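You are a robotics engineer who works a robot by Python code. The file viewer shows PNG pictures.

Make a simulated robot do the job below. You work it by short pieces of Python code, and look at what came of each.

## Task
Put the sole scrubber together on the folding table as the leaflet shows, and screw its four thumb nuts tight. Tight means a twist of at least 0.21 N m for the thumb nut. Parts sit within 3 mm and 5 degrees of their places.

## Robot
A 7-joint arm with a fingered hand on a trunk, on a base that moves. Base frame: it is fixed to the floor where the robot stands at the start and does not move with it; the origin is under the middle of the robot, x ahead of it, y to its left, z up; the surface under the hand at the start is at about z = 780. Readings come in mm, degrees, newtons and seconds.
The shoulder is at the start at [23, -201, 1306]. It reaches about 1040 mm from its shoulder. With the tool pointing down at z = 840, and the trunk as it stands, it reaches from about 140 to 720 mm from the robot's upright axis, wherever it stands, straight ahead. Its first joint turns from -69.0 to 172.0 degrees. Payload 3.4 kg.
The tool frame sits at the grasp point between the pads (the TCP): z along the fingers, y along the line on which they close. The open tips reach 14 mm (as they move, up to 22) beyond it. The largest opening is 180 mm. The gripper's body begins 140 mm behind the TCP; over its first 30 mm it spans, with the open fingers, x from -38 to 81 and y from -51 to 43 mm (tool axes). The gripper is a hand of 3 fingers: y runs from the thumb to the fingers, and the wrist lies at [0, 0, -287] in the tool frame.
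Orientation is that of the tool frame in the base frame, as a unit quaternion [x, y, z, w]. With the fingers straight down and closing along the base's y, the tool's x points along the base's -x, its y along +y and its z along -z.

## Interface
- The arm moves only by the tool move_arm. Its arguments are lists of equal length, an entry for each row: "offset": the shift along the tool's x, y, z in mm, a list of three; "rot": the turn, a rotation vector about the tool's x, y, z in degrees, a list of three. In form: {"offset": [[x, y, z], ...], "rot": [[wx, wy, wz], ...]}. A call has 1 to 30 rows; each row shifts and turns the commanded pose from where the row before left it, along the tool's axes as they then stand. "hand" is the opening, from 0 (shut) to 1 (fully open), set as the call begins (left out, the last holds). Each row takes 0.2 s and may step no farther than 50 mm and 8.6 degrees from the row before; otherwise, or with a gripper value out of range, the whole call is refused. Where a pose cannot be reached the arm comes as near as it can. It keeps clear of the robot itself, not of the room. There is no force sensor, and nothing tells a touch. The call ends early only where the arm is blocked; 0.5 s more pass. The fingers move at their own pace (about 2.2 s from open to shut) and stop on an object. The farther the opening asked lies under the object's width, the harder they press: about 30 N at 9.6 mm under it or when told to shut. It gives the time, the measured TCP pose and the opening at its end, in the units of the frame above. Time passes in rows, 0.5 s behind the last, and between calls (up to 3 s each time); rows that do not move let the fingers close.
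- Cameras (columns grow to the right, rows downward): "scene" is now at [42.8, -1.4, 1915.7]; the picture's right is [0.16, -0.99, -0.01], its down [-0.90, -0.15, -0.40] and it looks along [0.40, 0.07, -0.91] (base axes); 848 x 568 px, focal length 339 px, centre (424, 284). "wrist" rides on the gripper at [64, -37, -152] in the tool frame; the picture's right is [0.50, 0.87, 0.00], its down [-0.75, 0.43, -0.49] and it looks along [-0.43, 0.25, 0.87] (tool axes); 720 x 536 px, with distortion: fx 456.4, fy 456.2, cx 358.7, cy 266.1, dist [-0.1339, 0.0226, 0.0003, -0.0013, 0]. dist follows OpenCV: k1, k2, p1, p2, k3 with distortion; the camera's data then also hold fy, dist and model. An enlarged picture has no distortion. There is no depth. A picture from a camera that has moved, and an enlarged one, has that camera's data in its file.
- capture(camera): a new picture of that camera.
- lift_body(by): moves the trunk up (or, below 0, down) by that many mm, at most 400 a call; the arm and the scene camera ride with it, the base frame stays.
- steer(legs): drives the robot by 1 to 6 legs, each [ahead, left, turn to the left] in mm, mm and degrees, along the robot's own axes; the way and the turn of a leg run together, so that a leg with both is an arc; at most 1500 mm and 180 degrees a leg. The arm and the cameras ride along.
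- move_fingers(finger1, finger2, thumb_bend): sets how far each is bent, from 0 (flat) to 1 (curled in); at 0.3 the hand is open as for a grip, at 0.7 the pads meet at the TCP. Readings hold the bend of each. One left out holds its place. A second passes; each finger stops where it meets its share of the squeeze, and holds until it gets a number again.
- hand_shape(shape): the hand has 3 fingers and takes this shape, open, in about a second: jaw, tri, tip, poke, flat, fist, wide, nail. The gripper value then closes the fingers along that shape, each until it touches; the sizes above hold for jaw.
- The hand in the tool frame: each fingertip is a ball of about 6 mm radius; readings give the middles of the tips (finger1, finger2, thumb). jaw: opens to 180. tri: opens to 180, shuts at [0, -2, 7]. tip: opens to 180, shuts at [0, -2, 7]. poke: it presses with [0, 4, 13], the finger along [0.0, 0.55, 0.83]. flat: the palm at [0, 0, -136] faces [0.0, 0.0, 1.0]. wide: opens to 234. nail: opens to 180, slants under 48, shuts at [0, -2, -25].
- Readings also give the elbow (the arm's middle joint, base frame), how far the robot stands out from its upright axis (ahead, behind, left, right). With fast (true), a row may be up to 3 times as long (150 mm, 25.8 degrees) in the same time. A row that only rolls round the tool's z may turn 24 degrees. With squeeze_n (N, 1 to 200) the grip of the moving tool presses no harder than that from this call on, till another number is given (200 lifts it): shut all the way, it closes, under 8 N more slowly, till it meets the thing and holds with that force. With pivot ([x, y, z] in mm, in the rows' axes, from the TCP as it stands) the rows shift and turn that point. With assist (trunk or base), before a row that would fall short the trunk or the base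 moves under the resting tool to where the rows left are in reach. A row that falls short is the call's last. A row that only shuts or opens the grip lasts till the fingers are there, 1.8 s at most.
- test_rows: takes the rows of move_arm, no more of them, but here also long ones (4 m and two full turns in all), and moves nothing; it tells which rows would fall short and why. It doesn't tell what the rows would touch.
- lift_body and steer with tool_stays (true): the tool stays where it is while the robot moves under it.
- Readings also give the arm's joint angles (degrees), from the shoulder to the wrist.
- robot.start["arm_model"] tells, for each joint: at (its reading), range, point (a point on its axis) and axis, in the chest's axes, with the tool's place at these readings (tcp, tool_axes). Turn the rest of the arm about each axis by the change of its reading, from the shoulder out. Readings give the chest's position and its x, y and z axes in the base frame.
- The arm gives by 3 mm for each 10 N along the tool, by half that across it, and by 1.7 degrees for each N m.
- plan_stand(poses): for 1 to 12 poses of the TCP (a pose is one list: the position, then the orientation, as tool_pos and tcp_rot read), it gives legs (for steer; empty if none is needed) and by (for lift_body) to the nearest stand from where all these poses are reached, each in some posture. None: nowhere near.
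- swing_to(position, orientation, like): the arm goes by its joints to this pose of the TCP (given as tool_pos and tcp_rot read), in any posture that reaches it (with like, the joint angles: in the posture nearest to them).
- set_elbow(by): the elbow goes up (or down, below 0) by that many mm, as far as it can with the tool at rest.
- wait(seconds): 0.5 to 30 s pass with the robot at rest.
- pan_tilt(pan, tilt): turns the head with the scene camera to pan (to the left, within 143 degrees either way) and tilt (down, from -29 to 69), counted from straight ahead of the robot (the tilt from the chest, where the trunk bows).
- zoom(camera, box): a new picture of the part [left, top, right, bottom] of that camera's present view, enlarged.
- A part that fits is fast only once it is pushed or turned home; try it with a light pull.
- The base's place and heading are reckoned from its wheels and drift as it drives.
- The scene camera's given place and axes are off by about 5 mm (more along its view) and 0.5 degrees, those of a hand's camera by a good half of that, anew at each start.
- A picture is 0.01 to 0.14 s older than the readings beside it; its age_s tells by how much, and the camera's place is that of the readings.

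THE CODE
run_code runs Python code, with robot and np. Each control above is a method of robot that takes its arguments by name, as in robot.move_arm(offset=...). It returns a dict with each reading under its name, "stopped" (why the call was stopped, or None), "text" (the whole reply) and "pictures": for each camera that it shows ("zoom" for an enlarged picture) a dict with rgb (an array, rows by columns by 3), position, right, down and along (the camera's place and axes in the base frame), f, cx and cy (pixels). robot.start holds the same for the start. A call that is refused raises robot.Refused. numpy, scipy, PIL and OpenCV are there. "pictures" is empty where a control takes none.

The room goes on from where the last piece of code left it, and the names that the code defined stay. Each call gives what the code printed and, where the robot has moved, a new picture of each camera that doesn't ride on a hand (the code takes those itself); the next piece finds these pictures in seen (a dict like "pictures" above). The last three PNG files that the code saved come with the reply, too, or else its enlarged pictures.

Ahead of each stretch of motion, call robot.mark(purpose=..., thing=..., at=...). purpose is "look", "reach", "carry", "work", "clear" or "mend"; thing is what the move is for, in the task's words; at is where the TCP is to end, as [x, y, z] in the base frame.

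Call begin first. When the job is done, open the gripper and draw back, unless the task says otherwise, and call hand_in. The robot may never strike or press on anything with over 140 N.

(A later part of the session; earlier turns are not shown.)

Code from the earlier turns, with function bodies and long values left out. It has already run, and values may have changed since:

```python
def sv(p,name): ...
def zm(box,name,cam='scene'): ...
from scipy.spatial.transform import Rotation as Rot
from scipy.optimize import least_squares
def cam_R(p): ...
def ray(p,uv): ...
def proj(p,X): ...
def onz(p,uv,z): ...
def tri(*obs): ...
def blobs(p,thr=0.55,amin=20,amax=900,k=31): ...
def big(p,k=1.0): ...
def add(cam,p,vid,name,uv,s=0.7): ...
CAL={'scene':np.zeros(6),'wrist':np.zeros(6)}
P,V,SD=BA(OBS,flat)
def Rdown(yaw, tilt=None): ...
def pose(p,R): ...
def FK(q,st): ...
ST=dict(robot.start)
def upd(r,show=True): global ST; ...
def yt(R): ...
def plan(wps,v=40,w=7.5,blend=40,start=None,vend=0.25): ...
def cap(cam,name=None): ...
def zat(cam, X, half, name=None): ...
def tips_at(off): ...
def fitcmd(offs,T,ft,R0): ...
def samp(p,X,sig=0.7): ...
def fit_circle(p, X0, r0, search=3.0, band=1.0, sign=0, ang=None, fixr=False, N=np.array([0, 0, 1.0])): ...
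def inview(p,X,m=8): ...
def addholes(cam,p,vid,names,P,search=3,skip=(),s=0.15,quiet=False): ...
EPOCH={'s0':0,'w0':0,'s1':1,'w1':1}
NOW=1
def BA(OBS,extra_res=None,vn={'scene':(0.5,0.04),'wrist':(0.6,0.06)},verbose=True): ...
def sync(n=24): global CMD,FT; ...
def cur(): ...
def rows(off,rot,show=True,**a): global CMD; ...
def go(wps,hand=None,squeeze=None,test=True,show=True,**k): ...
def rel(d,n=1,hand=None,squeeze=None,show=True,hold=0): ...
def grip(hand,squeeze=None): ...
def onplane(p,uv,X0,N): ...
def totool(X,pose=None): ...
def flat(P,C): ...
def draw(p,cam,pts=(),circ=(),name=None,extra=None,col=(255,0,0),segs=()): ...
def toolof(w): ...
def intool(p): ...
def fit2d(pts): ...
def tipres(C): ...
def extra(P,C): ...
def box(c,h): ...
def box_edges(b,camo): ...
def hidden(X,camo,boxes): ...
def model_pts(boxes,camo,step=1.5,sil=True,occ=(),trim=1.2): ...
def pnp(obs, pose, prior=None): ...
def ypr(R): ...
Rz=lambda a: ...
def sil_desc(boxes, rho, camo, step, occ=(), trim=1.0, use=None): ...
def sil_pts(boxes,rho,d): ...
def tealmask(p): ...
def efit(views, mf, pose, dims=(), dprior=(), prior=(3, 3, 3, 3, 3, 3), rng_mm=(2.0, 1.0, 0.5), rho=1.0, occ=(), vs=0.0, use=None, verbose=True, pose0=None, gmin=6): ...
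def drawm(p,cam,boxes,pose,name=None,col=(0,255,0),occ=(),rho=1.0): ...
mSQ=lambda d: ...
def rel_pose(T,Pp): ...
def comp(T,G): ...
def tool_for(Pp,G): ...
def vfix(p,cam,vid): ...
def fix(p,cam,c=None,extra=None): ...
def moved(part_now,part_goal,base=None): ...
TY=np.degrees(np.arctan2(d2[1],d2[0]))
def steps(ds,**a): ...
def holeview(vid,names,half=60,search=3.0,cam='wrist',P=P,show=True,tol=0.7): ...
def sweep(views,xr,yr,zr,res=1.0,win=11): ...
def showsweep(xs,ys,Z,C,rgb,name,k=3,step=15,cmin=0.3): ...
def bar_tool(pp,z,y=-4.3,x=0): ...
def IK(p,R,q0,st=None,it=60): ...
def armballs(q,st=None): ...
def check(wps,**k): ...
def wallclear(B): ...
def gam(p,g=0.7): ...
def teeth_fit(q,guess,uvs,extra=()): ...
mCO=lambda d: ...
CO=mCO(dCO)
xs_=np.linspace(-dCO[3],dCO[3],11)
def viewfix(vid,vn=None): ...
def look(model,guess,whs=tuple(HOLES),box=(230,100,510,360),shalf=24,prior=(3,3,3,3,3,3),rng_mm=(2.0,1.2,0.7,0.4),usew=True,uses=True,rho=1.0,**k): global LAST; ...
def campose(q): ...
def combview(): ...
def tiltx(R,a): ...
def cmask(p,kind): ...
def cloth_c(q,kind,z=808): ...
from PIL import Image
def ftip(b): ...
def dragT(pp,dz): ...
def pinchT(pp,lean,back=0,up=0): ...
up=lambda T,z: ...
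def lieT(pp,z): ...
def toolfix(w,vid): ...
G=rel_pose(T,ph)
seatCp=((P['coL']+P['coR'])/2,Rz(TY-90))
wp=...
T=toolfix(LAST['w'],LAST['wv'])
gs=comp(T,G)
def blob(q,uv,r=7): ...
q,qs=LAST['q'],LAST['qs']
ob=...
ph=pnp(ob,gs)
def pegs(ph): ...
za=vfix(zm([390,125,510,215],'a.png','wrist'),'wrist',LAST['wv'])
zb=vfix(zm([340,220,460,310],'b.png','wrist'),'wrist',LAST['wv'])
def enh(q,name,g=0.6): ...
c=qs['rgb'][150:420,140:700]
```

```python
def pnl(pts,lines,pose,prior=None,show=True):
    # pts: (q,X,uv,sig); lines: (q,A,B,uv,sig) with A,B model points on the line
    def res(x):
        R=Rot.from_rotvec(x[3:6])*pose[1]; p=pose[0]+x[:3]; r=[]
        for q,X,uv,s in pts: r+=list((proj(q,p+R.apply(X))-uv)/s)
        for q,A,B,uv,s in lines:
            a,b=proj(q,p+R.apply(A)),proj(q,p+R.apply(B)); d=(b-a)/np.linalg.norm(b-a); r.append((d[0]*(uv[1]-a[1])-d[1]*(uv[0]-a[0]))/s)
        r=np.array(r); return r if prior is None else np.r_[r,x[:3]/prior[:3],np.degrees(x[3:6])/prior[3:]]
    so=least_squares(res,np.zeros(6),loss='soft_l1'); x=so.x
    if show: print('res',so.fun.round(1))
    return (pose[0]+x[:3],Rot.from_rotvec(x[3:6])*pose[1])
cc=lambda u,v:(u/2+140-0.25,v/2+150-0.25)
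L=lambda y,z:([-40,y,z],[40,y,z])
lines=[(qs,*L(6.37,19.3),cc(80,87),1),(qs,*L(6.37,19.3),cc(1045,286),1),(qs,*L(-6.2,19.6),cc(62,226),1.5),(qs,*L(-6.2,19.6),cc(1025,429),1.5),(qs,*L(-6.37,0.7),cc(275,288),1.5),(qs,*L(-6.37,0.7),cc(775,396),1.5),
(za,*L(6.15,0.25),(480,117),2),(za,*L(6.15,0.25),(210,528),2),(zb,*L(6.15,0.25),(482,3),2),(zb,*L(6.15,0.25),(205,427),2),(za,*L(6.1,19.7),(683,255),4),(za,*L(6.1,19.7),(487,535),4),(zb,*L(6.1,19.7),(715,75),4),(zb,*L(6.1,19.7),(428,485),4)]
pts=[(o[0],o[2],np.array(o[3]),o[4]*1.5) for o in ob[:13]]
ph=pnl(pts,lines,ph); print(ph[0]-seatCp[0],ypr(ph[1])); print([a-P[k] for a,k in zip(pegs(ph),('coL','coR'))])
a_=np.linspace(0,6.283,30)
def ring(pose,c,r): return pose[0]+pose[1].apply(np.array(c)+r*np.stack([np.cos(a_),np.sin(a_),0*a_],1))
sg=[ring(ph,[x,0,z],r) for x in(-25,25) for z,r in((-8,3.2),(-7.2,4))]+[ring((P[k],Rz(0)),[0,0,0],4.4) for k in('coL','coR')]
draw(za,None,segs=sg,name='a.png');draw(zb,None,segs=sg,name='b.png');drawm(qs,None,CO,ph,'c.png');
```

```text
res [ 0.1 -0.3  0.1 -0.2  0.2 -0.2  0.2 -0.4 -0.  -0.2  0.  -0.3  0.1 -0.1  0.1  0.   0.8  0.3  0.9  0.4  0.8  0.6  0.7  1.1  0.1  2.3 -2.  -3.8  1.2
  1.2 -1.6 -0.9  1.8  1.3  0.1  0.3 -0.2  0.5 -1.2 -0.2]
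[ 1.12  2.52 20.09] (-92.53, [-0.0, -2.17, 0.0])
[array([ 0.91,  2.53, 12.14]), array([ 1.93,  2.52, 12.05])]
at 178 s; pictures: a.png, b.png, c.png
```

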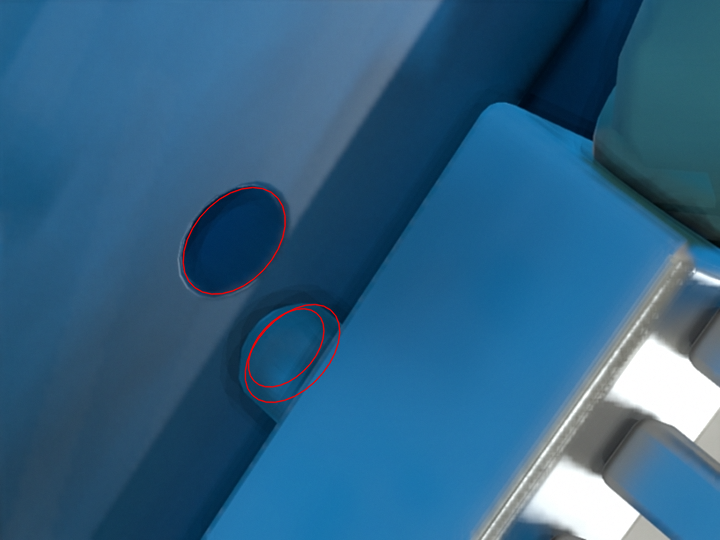

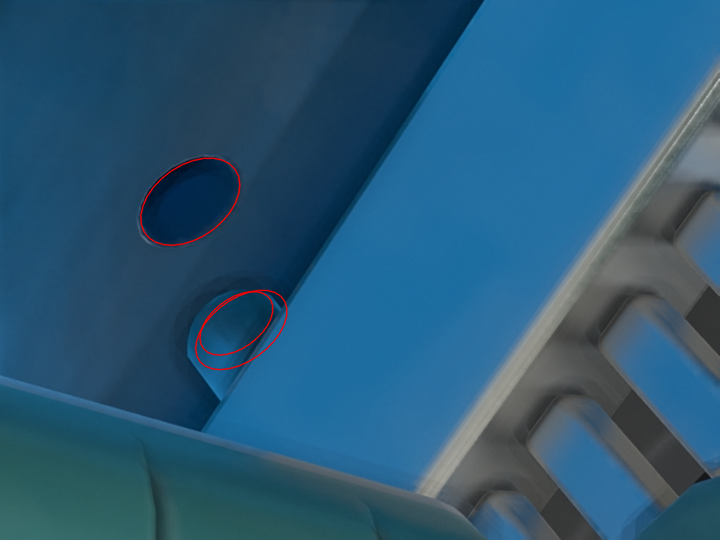

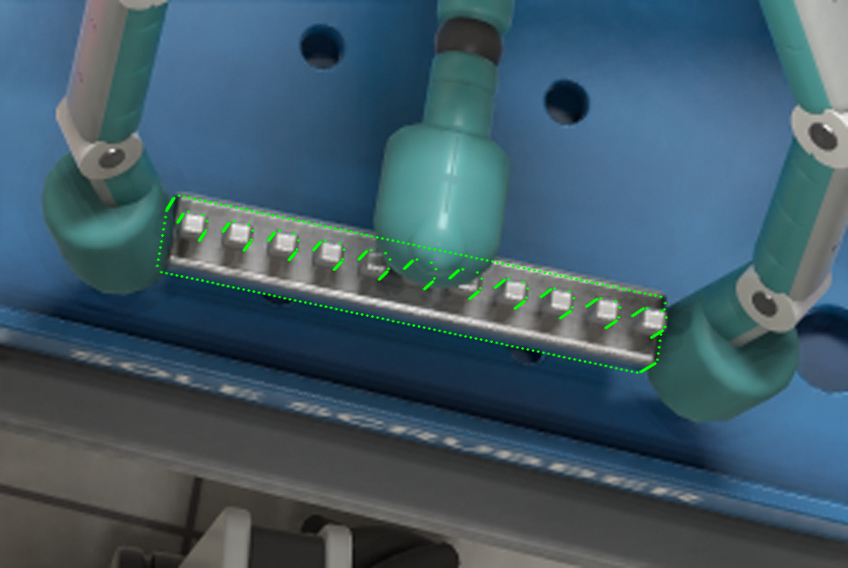

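```python
pm=ph[0]+ph[1].apply([0,0,-8])+[0.3,0.15,0]
Dz=Rz(TY-90-ypr(ph[1])[0])
tgt=seatCp[0]+[0,0,2]
Tn=(tgt+Dz.apply(CMD[0]-pm),Dz*CMD[1]); T0=toolfix(LAST['w'],LAST['wv']); G=rel_pose(T0,(ph[0]+[0.3,0.15,0],ph[1]))
go([Tn],v=10)
def pegview(G):
    global za,zb
    look(None,comp(CMD,G),box=(230,90,610,440),shalf=26)
    T=toolfix(LAST['w'],LAST['wv']); ph=comp(T,G); print('pegs',[a-P[k] for a,k in zip(pegs(ph),('coL','coR'))],ypr(ph[1]))
    za=vfix(zm([390,125,510,215],'a.png','wrist'),'wrist',LAST['wv']); zb=vfix(zm([340,220,460,310],'b.png','wrist'),'wrist',LAST['wv'])
    sg=[ring(ph,[x,0,z],r) for x in(-25,25) for z,r in((-8,3.2),(-7.2,4))]
    for z,n in((za,'a.png'),(zb,'b.png')):
        z2=dict(z,rgb=(255*(z['rgb']/255.)**0.6).astype(np.uint8)); draw(z2,None,segs=sg,name=n)
    drawm(LAST['qs'],None,CO,ph,'c.png'); return ph
ph=pegview(G)
```

```text
t 179.0 stop None pos [348.3, -112.7, 820.6] yaw/tilt (84.73, [2.21, 28.5, 0.0]) gap 58.8 bend [0.46, 0.46, 1.0] 
  tips [[51.3, 28.2, 7.7], [-51.1, 31.0, 6.5], [-0.1, 54.3, -38.2]] 
  q [47.8, 44.6, -77.5, 109.7, -98.1, 93.8, 68.4] elb [354.9, -449.6, 1110.1] base [109.6, -2.3, -0.2] chest [118.5, -4.9, 1306.3]
  cmd [ 348.   -113.45  820.9 ] (84.76, [1.98, 28.37, 0.0]) meas-cmd [ 0.3   0.75 -0.3 ] [ 0.21  0.14 -0.08]
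w25 ['yeL', 'yeR', 'reL', 'reR', 'coL'] [-0.24 -0.33 -0.94 -0.05  0.07 -0.05] maxres 0.7
s25 10 [-0.11  0.02 -0.03 -0.01  0.   -0.  ] maxres 0.7
pegs [array([-1.55,  0.74,  2.14]), array([-1.45,  0.78,  1.93])] (-93.59, [0.09, -2.09, 0.0])
at 179 s; pictures: scene, a.png, b.png, c.png
```

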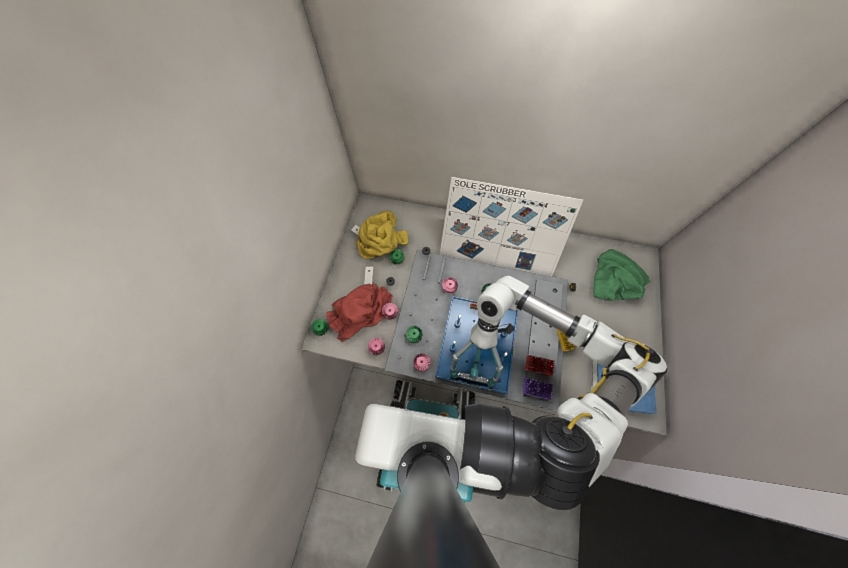

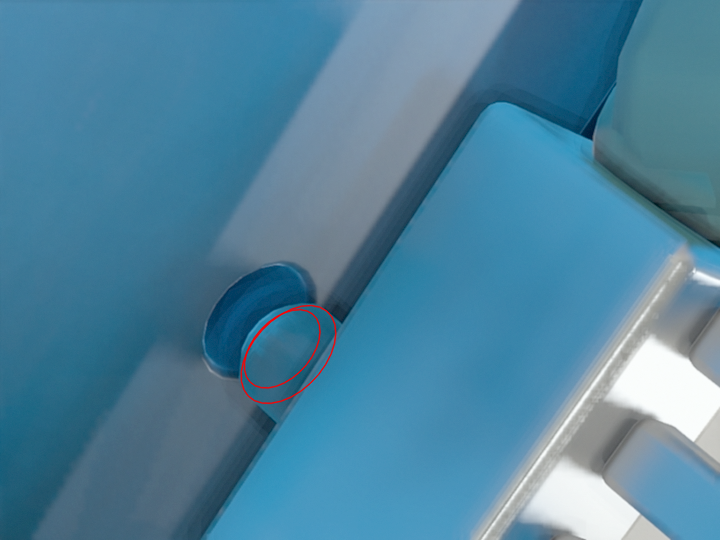

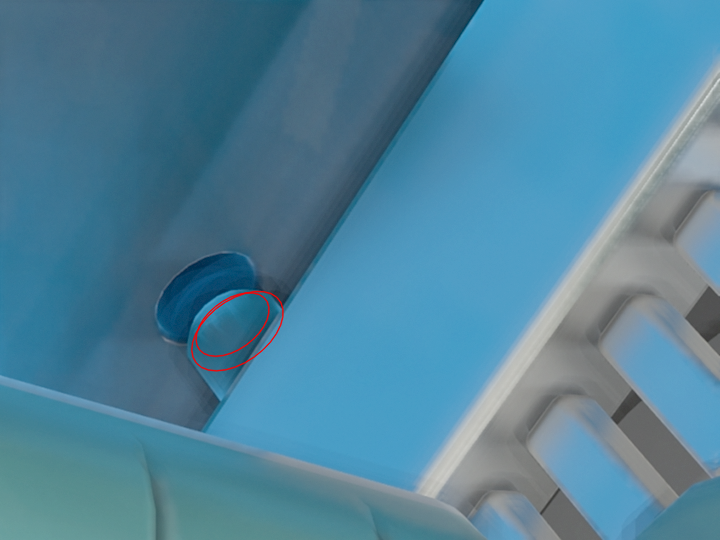

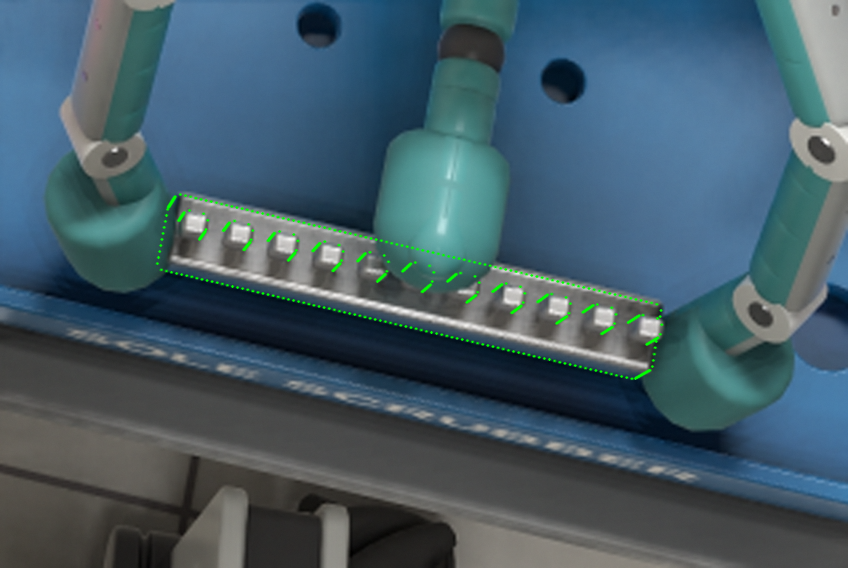

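```python
steps([[1.7,-0.8,-0.5],[0,0,0],[0,0,-2],[0,0,-2]])
ph=pegview(G)
```

```text
t 180.7 stop None pos [348.5, -113.6, 817.0] yaw/tilt (84.73, [2.21, 28.5, 0.0]) gap 58.3 bend [0.47, 0.46, 1.0] 
  tips [[51.3, 28.2, 7.7], [-50.8, 30.8, 8.7], [-0.1, 54.3, -38.2]] 
  q [47.5, 44.8, -77.6, 109.2, -98.4, 93.4, 67.7] elb [358.4, -450.7, 1107.9] base [109.6, -2.3, -0.2] chest [118.5, -4.6, 1306.3]
  cmd [ 349.7  -114.25  816.4 ] (84.76, [1.98, 28.37, 0.0]) meas-cmd [-1.2   0.65  0.6 ] [ 0.21  0.14 -0.08]
w26 ['yeL', 'yeR', 'reR'] [-0.57 -1.52 -0.66 -0.03  0.04 -0.04] maxres 0.1
s26 9 [-0.01  0.02 -0.03 -0.    0.01 -0.01] maxres 0.3
pegs [array([-0.43, -0.69, -2.62]), array([-0.35, -0.65, -2.78])] (-93.61, [0.03, -2.09, 0.0])
at 181 s; pictures: scene, a.png, b.png, c.png
```

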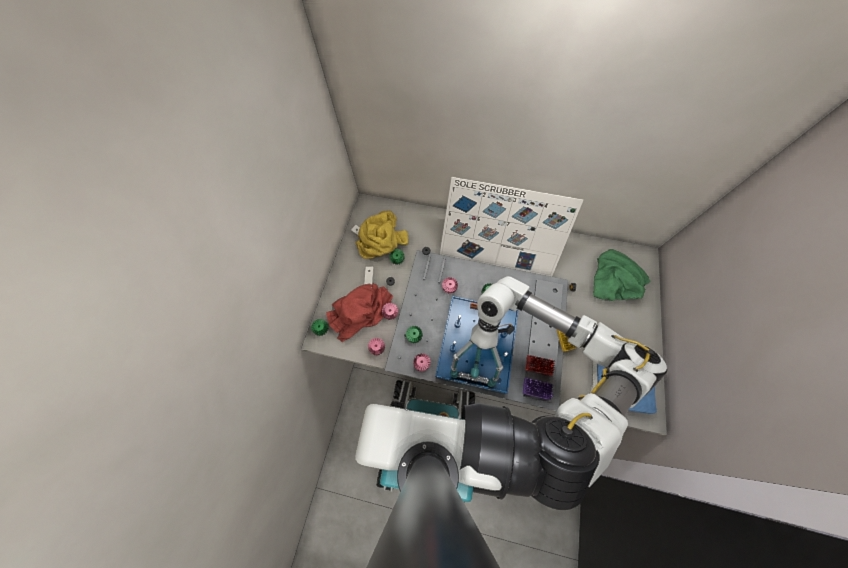

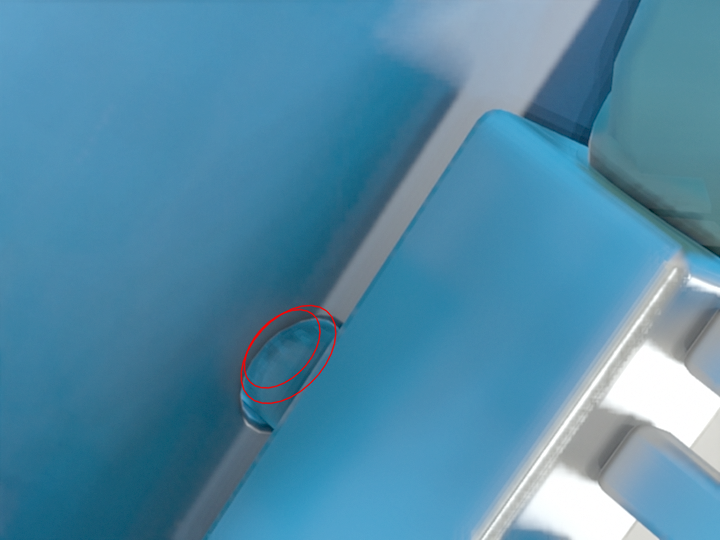

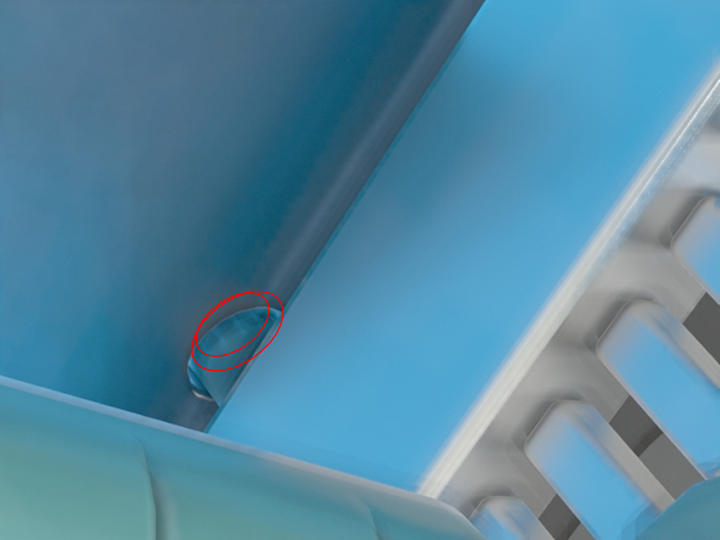

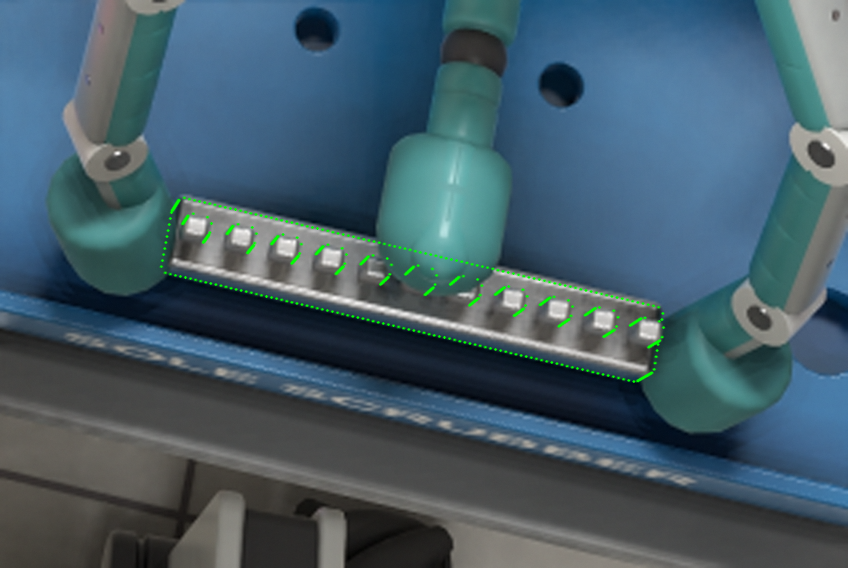

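```python
T=toolfix(LAST['w'],LAST['wv'])
for k in('stFR','stNR','stNL','stFL'): print(k,T[1].inv().apply(P[k]-(T[0]-[0,0,8])))
z=zat('scene',P['stFR'],30,'a.png'); zq=fix(z,'scene')
B=[[x,y,zz] for x in(47,81) for y in(-51,-23) for zz in(-140,-170)]
draw(zq,None,pts=[T[0]+T[1].apply(b) for b in B]+[P['stFR']],circ=[(T[0]+T[1].apply([64,-37,-152]),3)],name='a.png');
```

```text
stFR [  74.29  -69.51 -151.46]
stNR [  76.61    4.22 -111.18]
stNL [ -79.49    8.39 -110.  ]
stFL [ -81.81  -65.36 -150.31]
at 181 s; pictures: a.png
```

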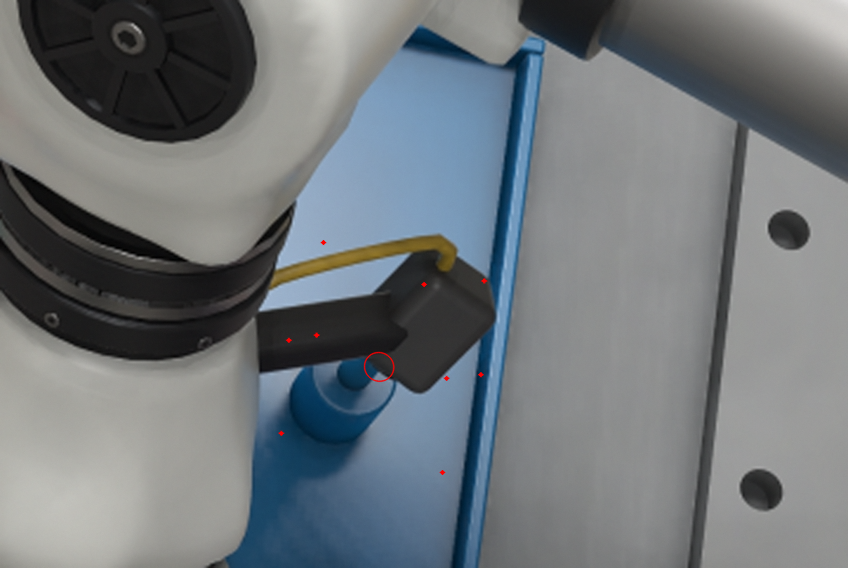

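```python
robot.mark(purpose='work',thing='grey comb',at=[350,-114,809])
steps([[0.3,0.3,-2],[0,0,-2],[0,0,-2],[0,0,-2.5]])
ph=pegview(G)
```

```text
t 181.8 stop None pos [349.9, -113.0, 810.1] yaw/tilt (84.73, [2.46, 28.57, 0.0]) gap 56.4 bend [0.47, 0.45, 1.0] 
  tips [[50.0, 30.3, 7.0], [-53.4, 32.4, 6.6], [-0.1, 54.3, -38.2]] 
  q [47.1, 44.7, -77.8, 108.2, -98.8, 93.0, 66.8] elb [353.3, -449.1, 1104.4] base [109.6, -2.3, -0.2] chest [118.4, -4.7, 1306.4]
  cmd [ 350.   -113.95  807.9 ] (84.76, [1.98, 28.37, 0.0]) meas-cmd [-0.1   0.95  2.2 ] [ 0.45  0.2  -0.14]
w27 ['yeL', 'yeR', 'reR'] [-0.56  0.93  0.34  0.02  0.03 -0.04] maxres 0.4
s27 10 [-0.07 -0.06  0.04 -0.01  0.01 -0.01] maxres 0.6
pegs [array([ 0.25, -1.56, -8.79]), array([ 0.29, -1.51, -9.04])] (-93.66, [0.15, -1.95, 0.0])
at 182 s; pictures: scene, a.png, b.png, c.png
```

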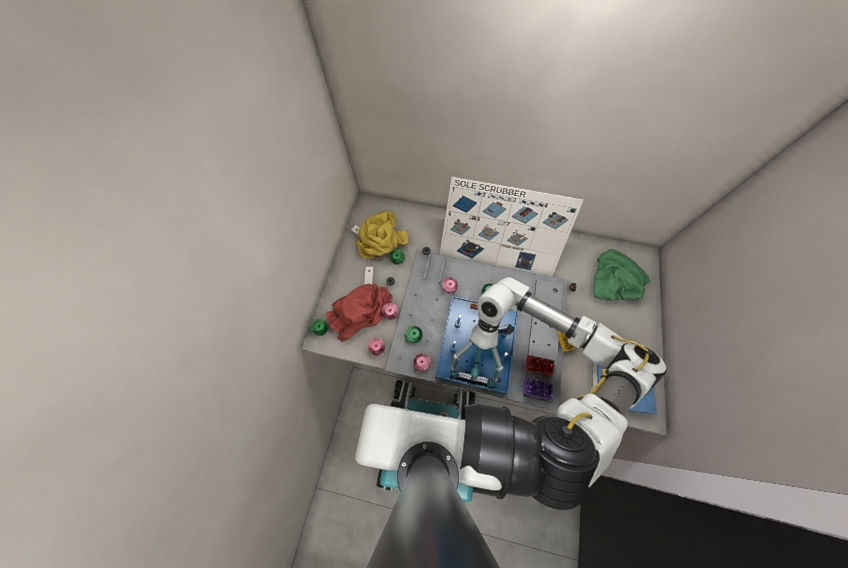

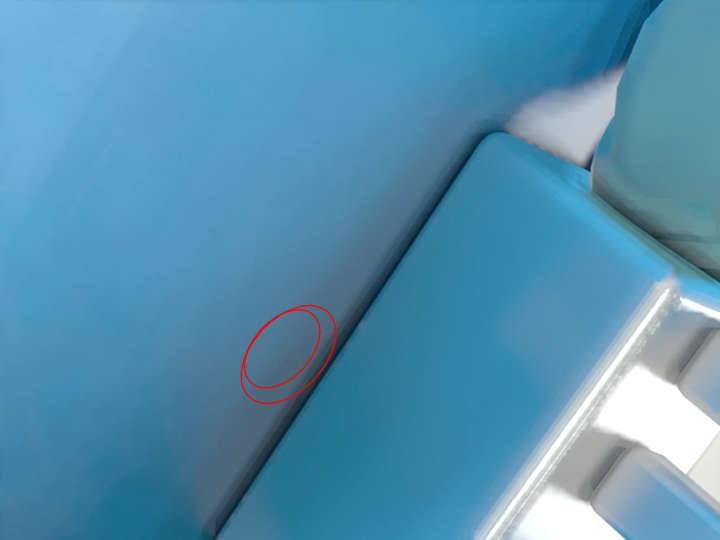

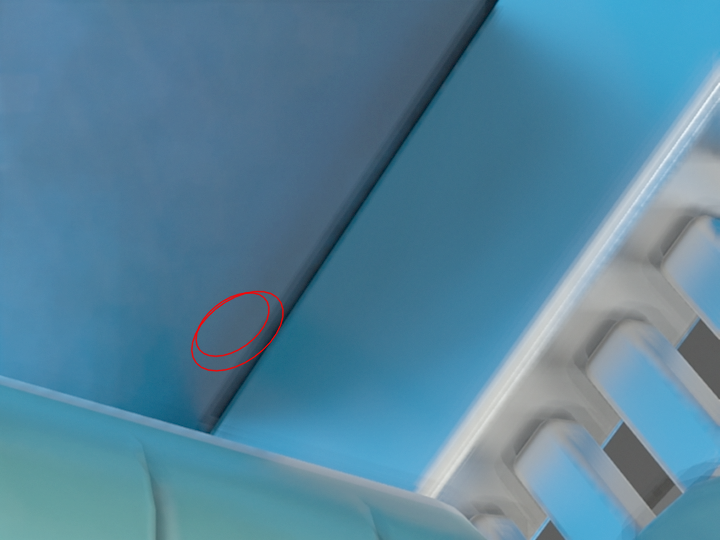

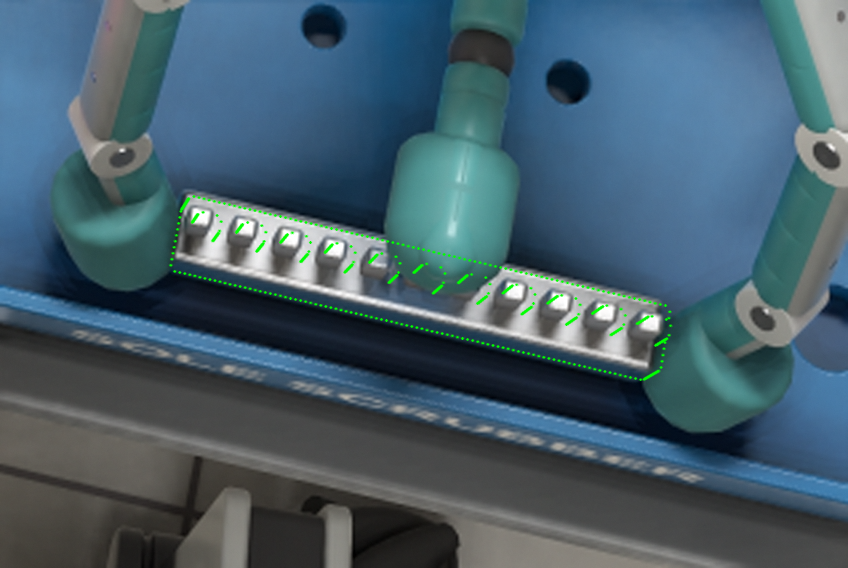

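```python
qs=LAST['qs']; 
lines=[(za,*L(6.15,0.25),(470,155),2),(za,*L(6.15,0.25),(220,535),2),(zb,*L(6.15,0.25),(496,3),2),(zb,*L(6.15,0.25),(216,432),2)]
p1=pnl([],lines,seatCp,prior=np.array([0.15,0.15,5,3,0.3,0.3])); print(p1[0]-seatCp[0],ypr(p1[1]))
steps([[0,0,-3],[0,0,0],[0,0,3],[0,0,3],[0,0,2]])
ph=pegview(G)
```

```text
res [ 0.1  0.5 -1.1  0.2 -0.   0.   0.2  0.1 -0.   0. ]
[-0.    0.    0.75] (-93.69, [0.18, -0.0, 0.0])
t 183.0 stop None pos [349.5, -113.7, 812.6] yaw/tilt (84.9, [2.09, 28.43, 0.0]) gap 56.8 bend [0.47, 0.46, 1.0] 
  tips [[49.8, 27.6, 7.5], [-53.6, 30.4, 8.2], [-0.1, 54.3, -38.2]] 
  q [47.2, 44.7, -77.8, 108.8, -98.8, 93.2, 67.2] elb [354.1, -451.5, 1106.4] base [109.5, -2.3, -0.2] chest [118.2, -5.1, 1304.5]
  cmd [ 350.   -113.95  812.9 ] (84.76, [1.98, 28.37, 0.0]) meas-cmd [-0.5   0.25 -0.3 ] [0.16 0.06 0.09]
w28 ['yeL', 'yeR', 'reR'] [-1.07 -2.13 -0.11 -0.05 -0.   -0.05] maxres 0.4
s28 10 [-0.12  0.05 -0.   -0.01  0.01  0.  ] maxres 0.6
pegs [array([-0.54, -2.47, -8.07]), array([-0.31, -2.43, -8.26])] (-93.45, [0.07, -2.16, 0.0])
at 183 s; pictures: scene, a.png, b.png, c.png
```

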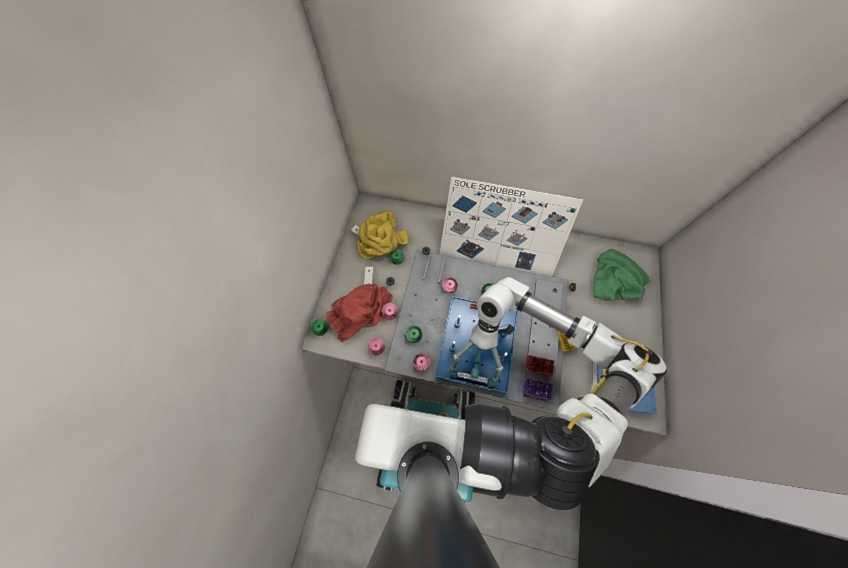

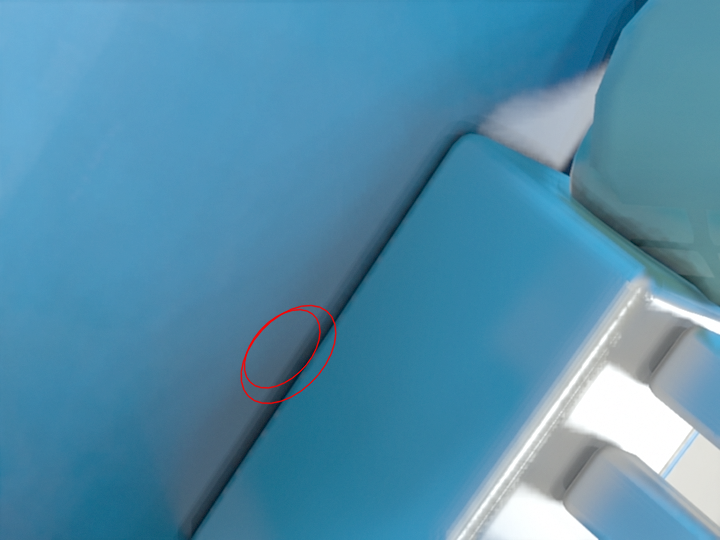

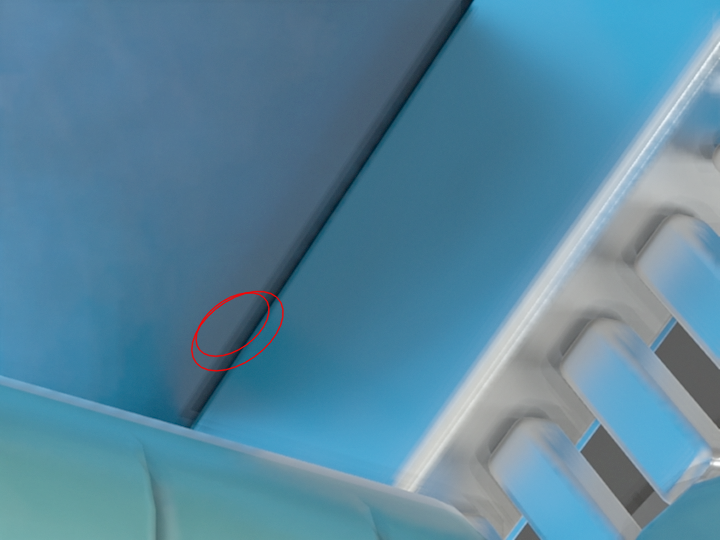

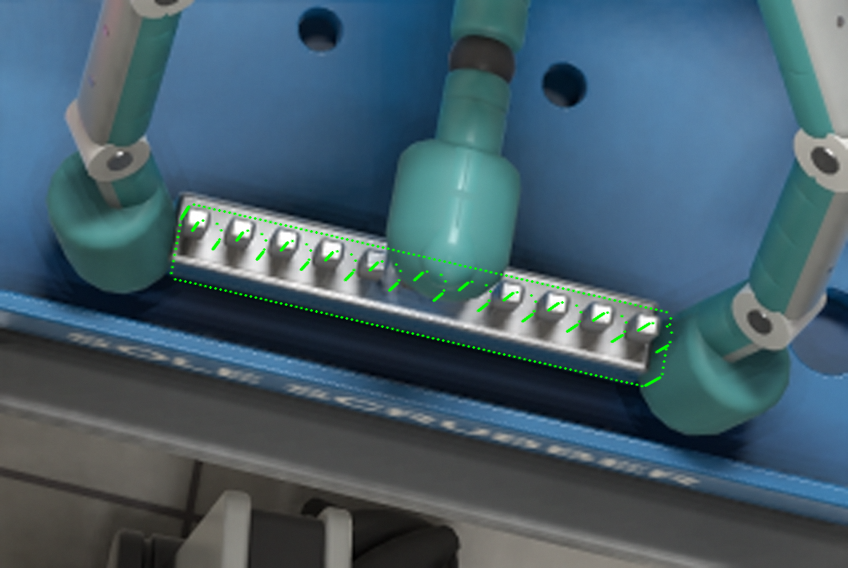

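```python
robot.mark(purpose='clear',thing='grey comb',at=[390,-100,990])
upd(robot.move_fingers(finger1=0.41,finger2=0.41))
p,R=cur()
wp=[(p+[0,0,70],R),(np.array([400,-90,1000.]),Rdown(90))]
check(wp); go(wp,blend=30)
zat('scene',np.array([480,290,800.]),65,'a.png'); zat('scene',np.array([790,300,800.]),55,'b.png'); zat('scene',seatCp[0],30,'c.png')
```

```text
t 184.0 stop None pos [349.3, -113.2, 814.8] yaw/tilt (84.56, [2.25, 28.5, 0.0]) gap 64.4 bend [0.41, 0.41, 1.0] 
  tips [[62.7, 35.9, 6.8], [-63.1, 35.7, 8.0], [-0.1, 54.3, -38.2]] 
  q [47.3, 44.7, -77.7, 108.9, -98.6, 93.3, 67.5] elb [355.7, -446.3, 1105.5] base [109.6, -2.3, -0.2] chest [118.5, -5.7, 1305.2]
rows 8 q end [ 68.  41. -68. 134. -98. 106.  89.] err 0.1 clear {'right': (197, 'elbow'), 'left': (492, 'wrist'), 'far': (372, 'wrist'), 'table': (152, 'cam')} | every row is in reach
t 186.5 stop None pos [397.8, -88.7, 999.2] yaw/tilt (90.0, [0.16, 0.16, 0.0]) gap 63.9 bend [0.41, 0.41, 1.0] 
  tips [[62.2, 35.1, 6.9], [-63.1, 35.7, 8.0], [-0.1, 54.3, -38.2]] 
  q [74.0, 41.6, -75.7, 134.3, -96.8, 100.9, 90.4] elb [432.4, -433.7, 1222.7] base [109.6, -2.3, -0.2] chest [118.6, -5.2, 1305.4]
  cmd [ 400.  -90. 1000.] (90.0, [0.0, 0.0, 0.0]) meas-cmd [-2.2  1.3 -0.8] [0.16 0.16 0.  ]
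at 187 s; pictures: scene, a.png, b.png, c.png
```

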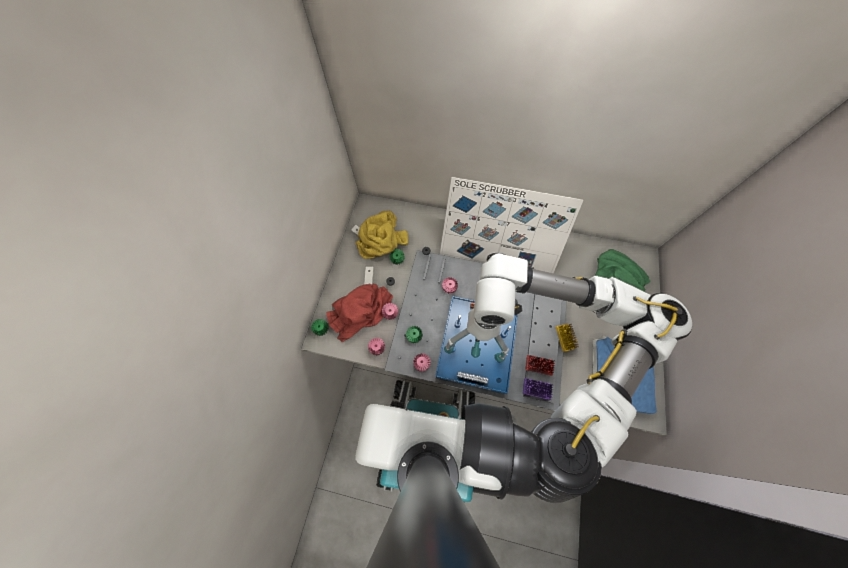

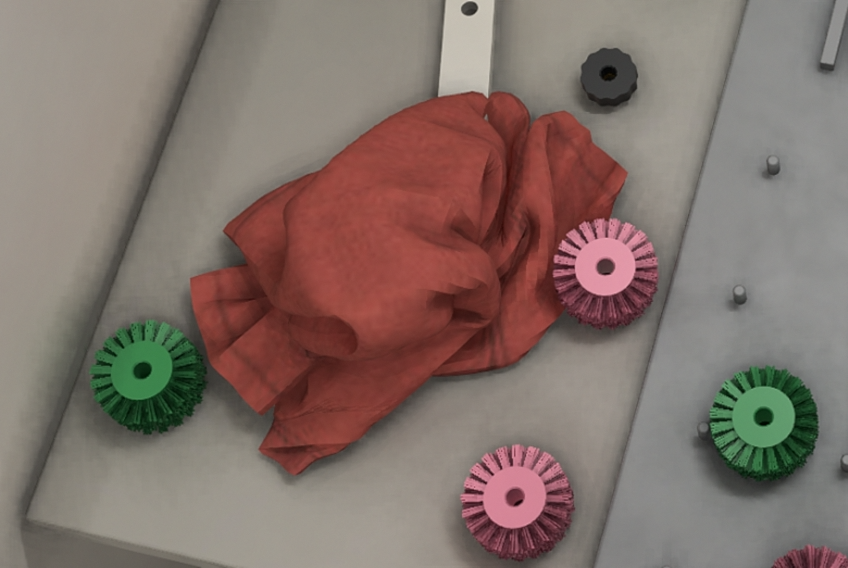

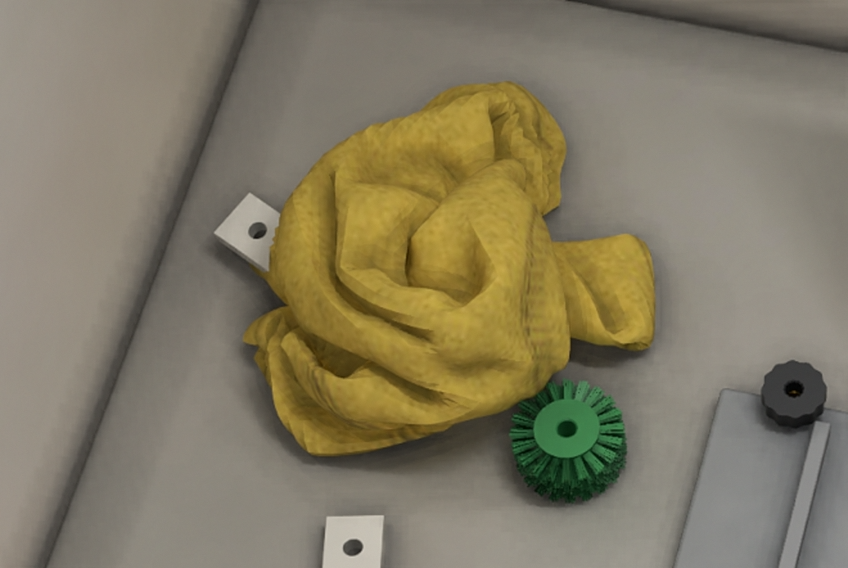

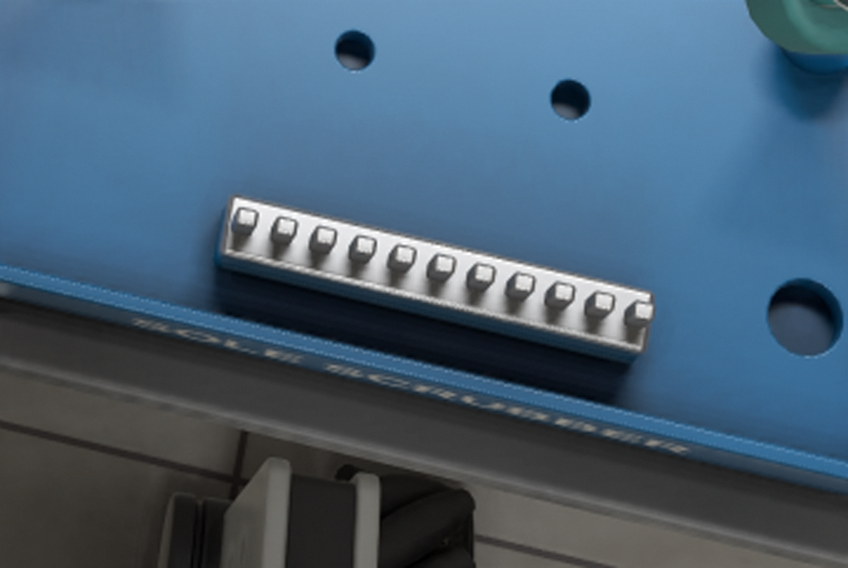

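```python
zm([440,170,540,237],'a.png'); zm([380,225,500,305],'b.png'); zm([290,330,500,470],'c.png')
s=fix(cap('scene'),'scene')
RED0=cloth_c(s,'red'); YEL0=cloth_c(s,'yellow'); print(RED0,YEL0)
```

```text
(array([489.55, 298.22, 808.  ]), array([388.83, 209.41, 808.  ]), array([581.21, 392.36, 808.  ])) (array([791.41, 300.27, 808.  ]), array([698.01, 213.74, 808.  ]), array([898.92, 365.48, 808.  ]))
at 187 s; pictures: a.png, b.png, c.png
```

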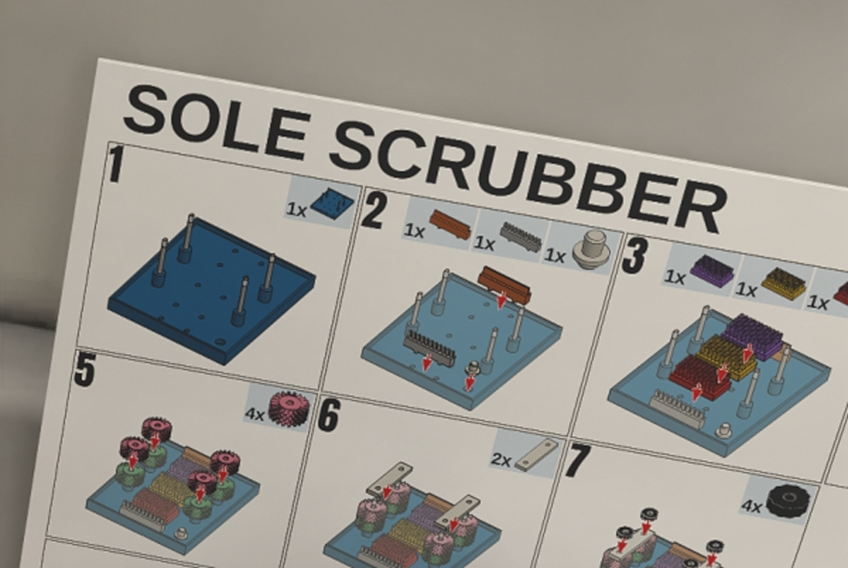

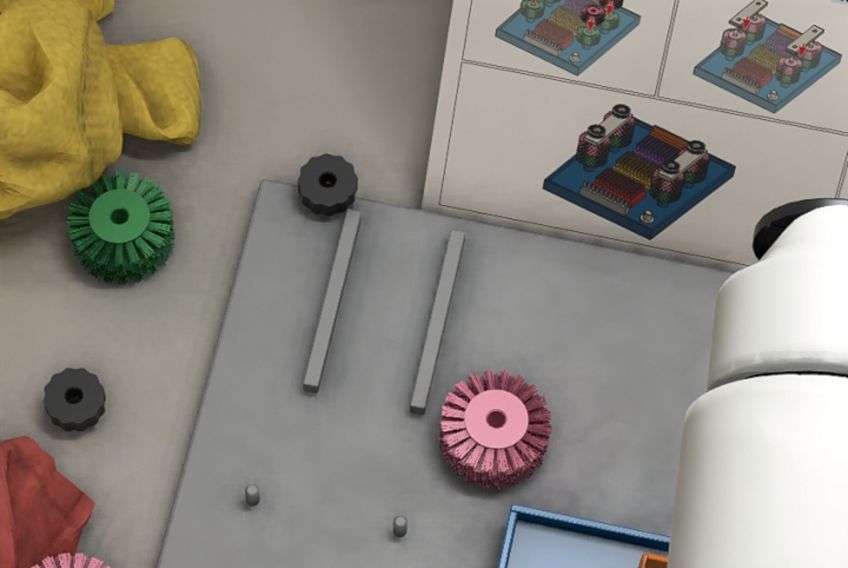

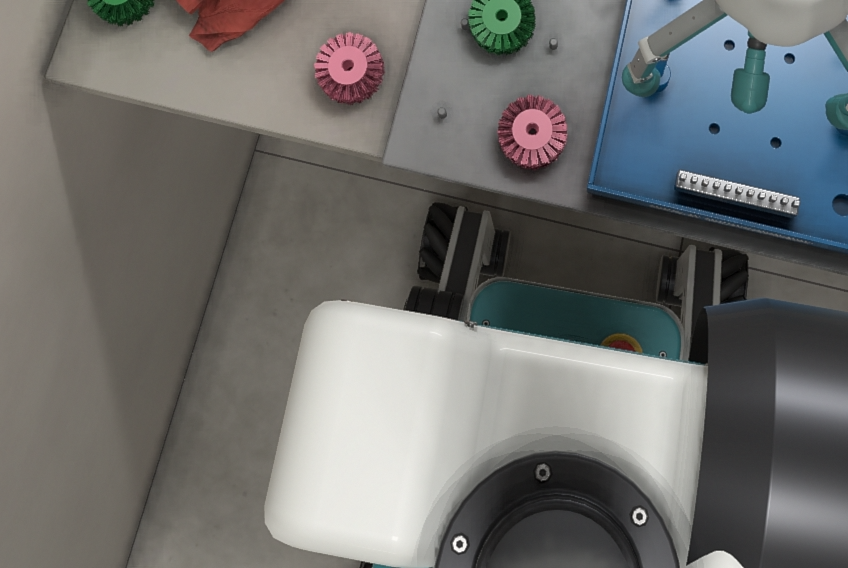

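```python
for k,v in ST.items(): print(k,v)
cap('wrist','a.png')
print(NOW,[ (k,v) for k,v in EPOCH.items()][-3:],CAL if 'CAL' in globals() else '')
```

```text
stopped None
time 186.5
tool_pos [397.8, -88.7, 999.2]
tcp_rot [0.707, -0.707, -0.002, 0.0]
finger_gap 63.9
shape fingers
bend [0.41, 0.41, 1.0]
fingertips [[62.2, 35.1, 6.9], [-63.1, 35.7, 8.0], [-0.1, 54.3, -38.2]]
joint angles [74.0, 41.6, -75.7, 134.3, -96.8, 100.9, 90.4]
elbow [432.4, -433.7, 1222.7]
joints allow a turn about the tool's z of [80.0, -260.0]
trunk travel left (down, up) [-412.0, 130.0]
robot x, y, heading [109.6, -2.3, -0.2]
stands out [413.0, 276.0, 238.0, 513.0]
chest position [118.6, -5.2, 1305.4]
chest axes [[0.9999, -0.0009, -0.0141], [0.001, 1.0, 0.0038], [0.0141, -0.0038, 0.9999]]
head pan, tilt [9.5, 66.2]
cmd (array([ 400.,  -90., 1000.]), Rotation.from_matrix(array([[-0., -1., -0.],
                            [-1.,  0., -0.],
                            [ 0.,  0., -1.]])))
1 [('s27', 1), ('w28', 1), ('s28', 1)] {'scene': array([-0.93,  4.3 , -8.16,  0.49,  0.45, -0.3 ]), 'wrist': array([-5.03,  0.55, -2.95,  0.13, -0.24, -0.4 ])}
at 187 s; pictures: a.png
```

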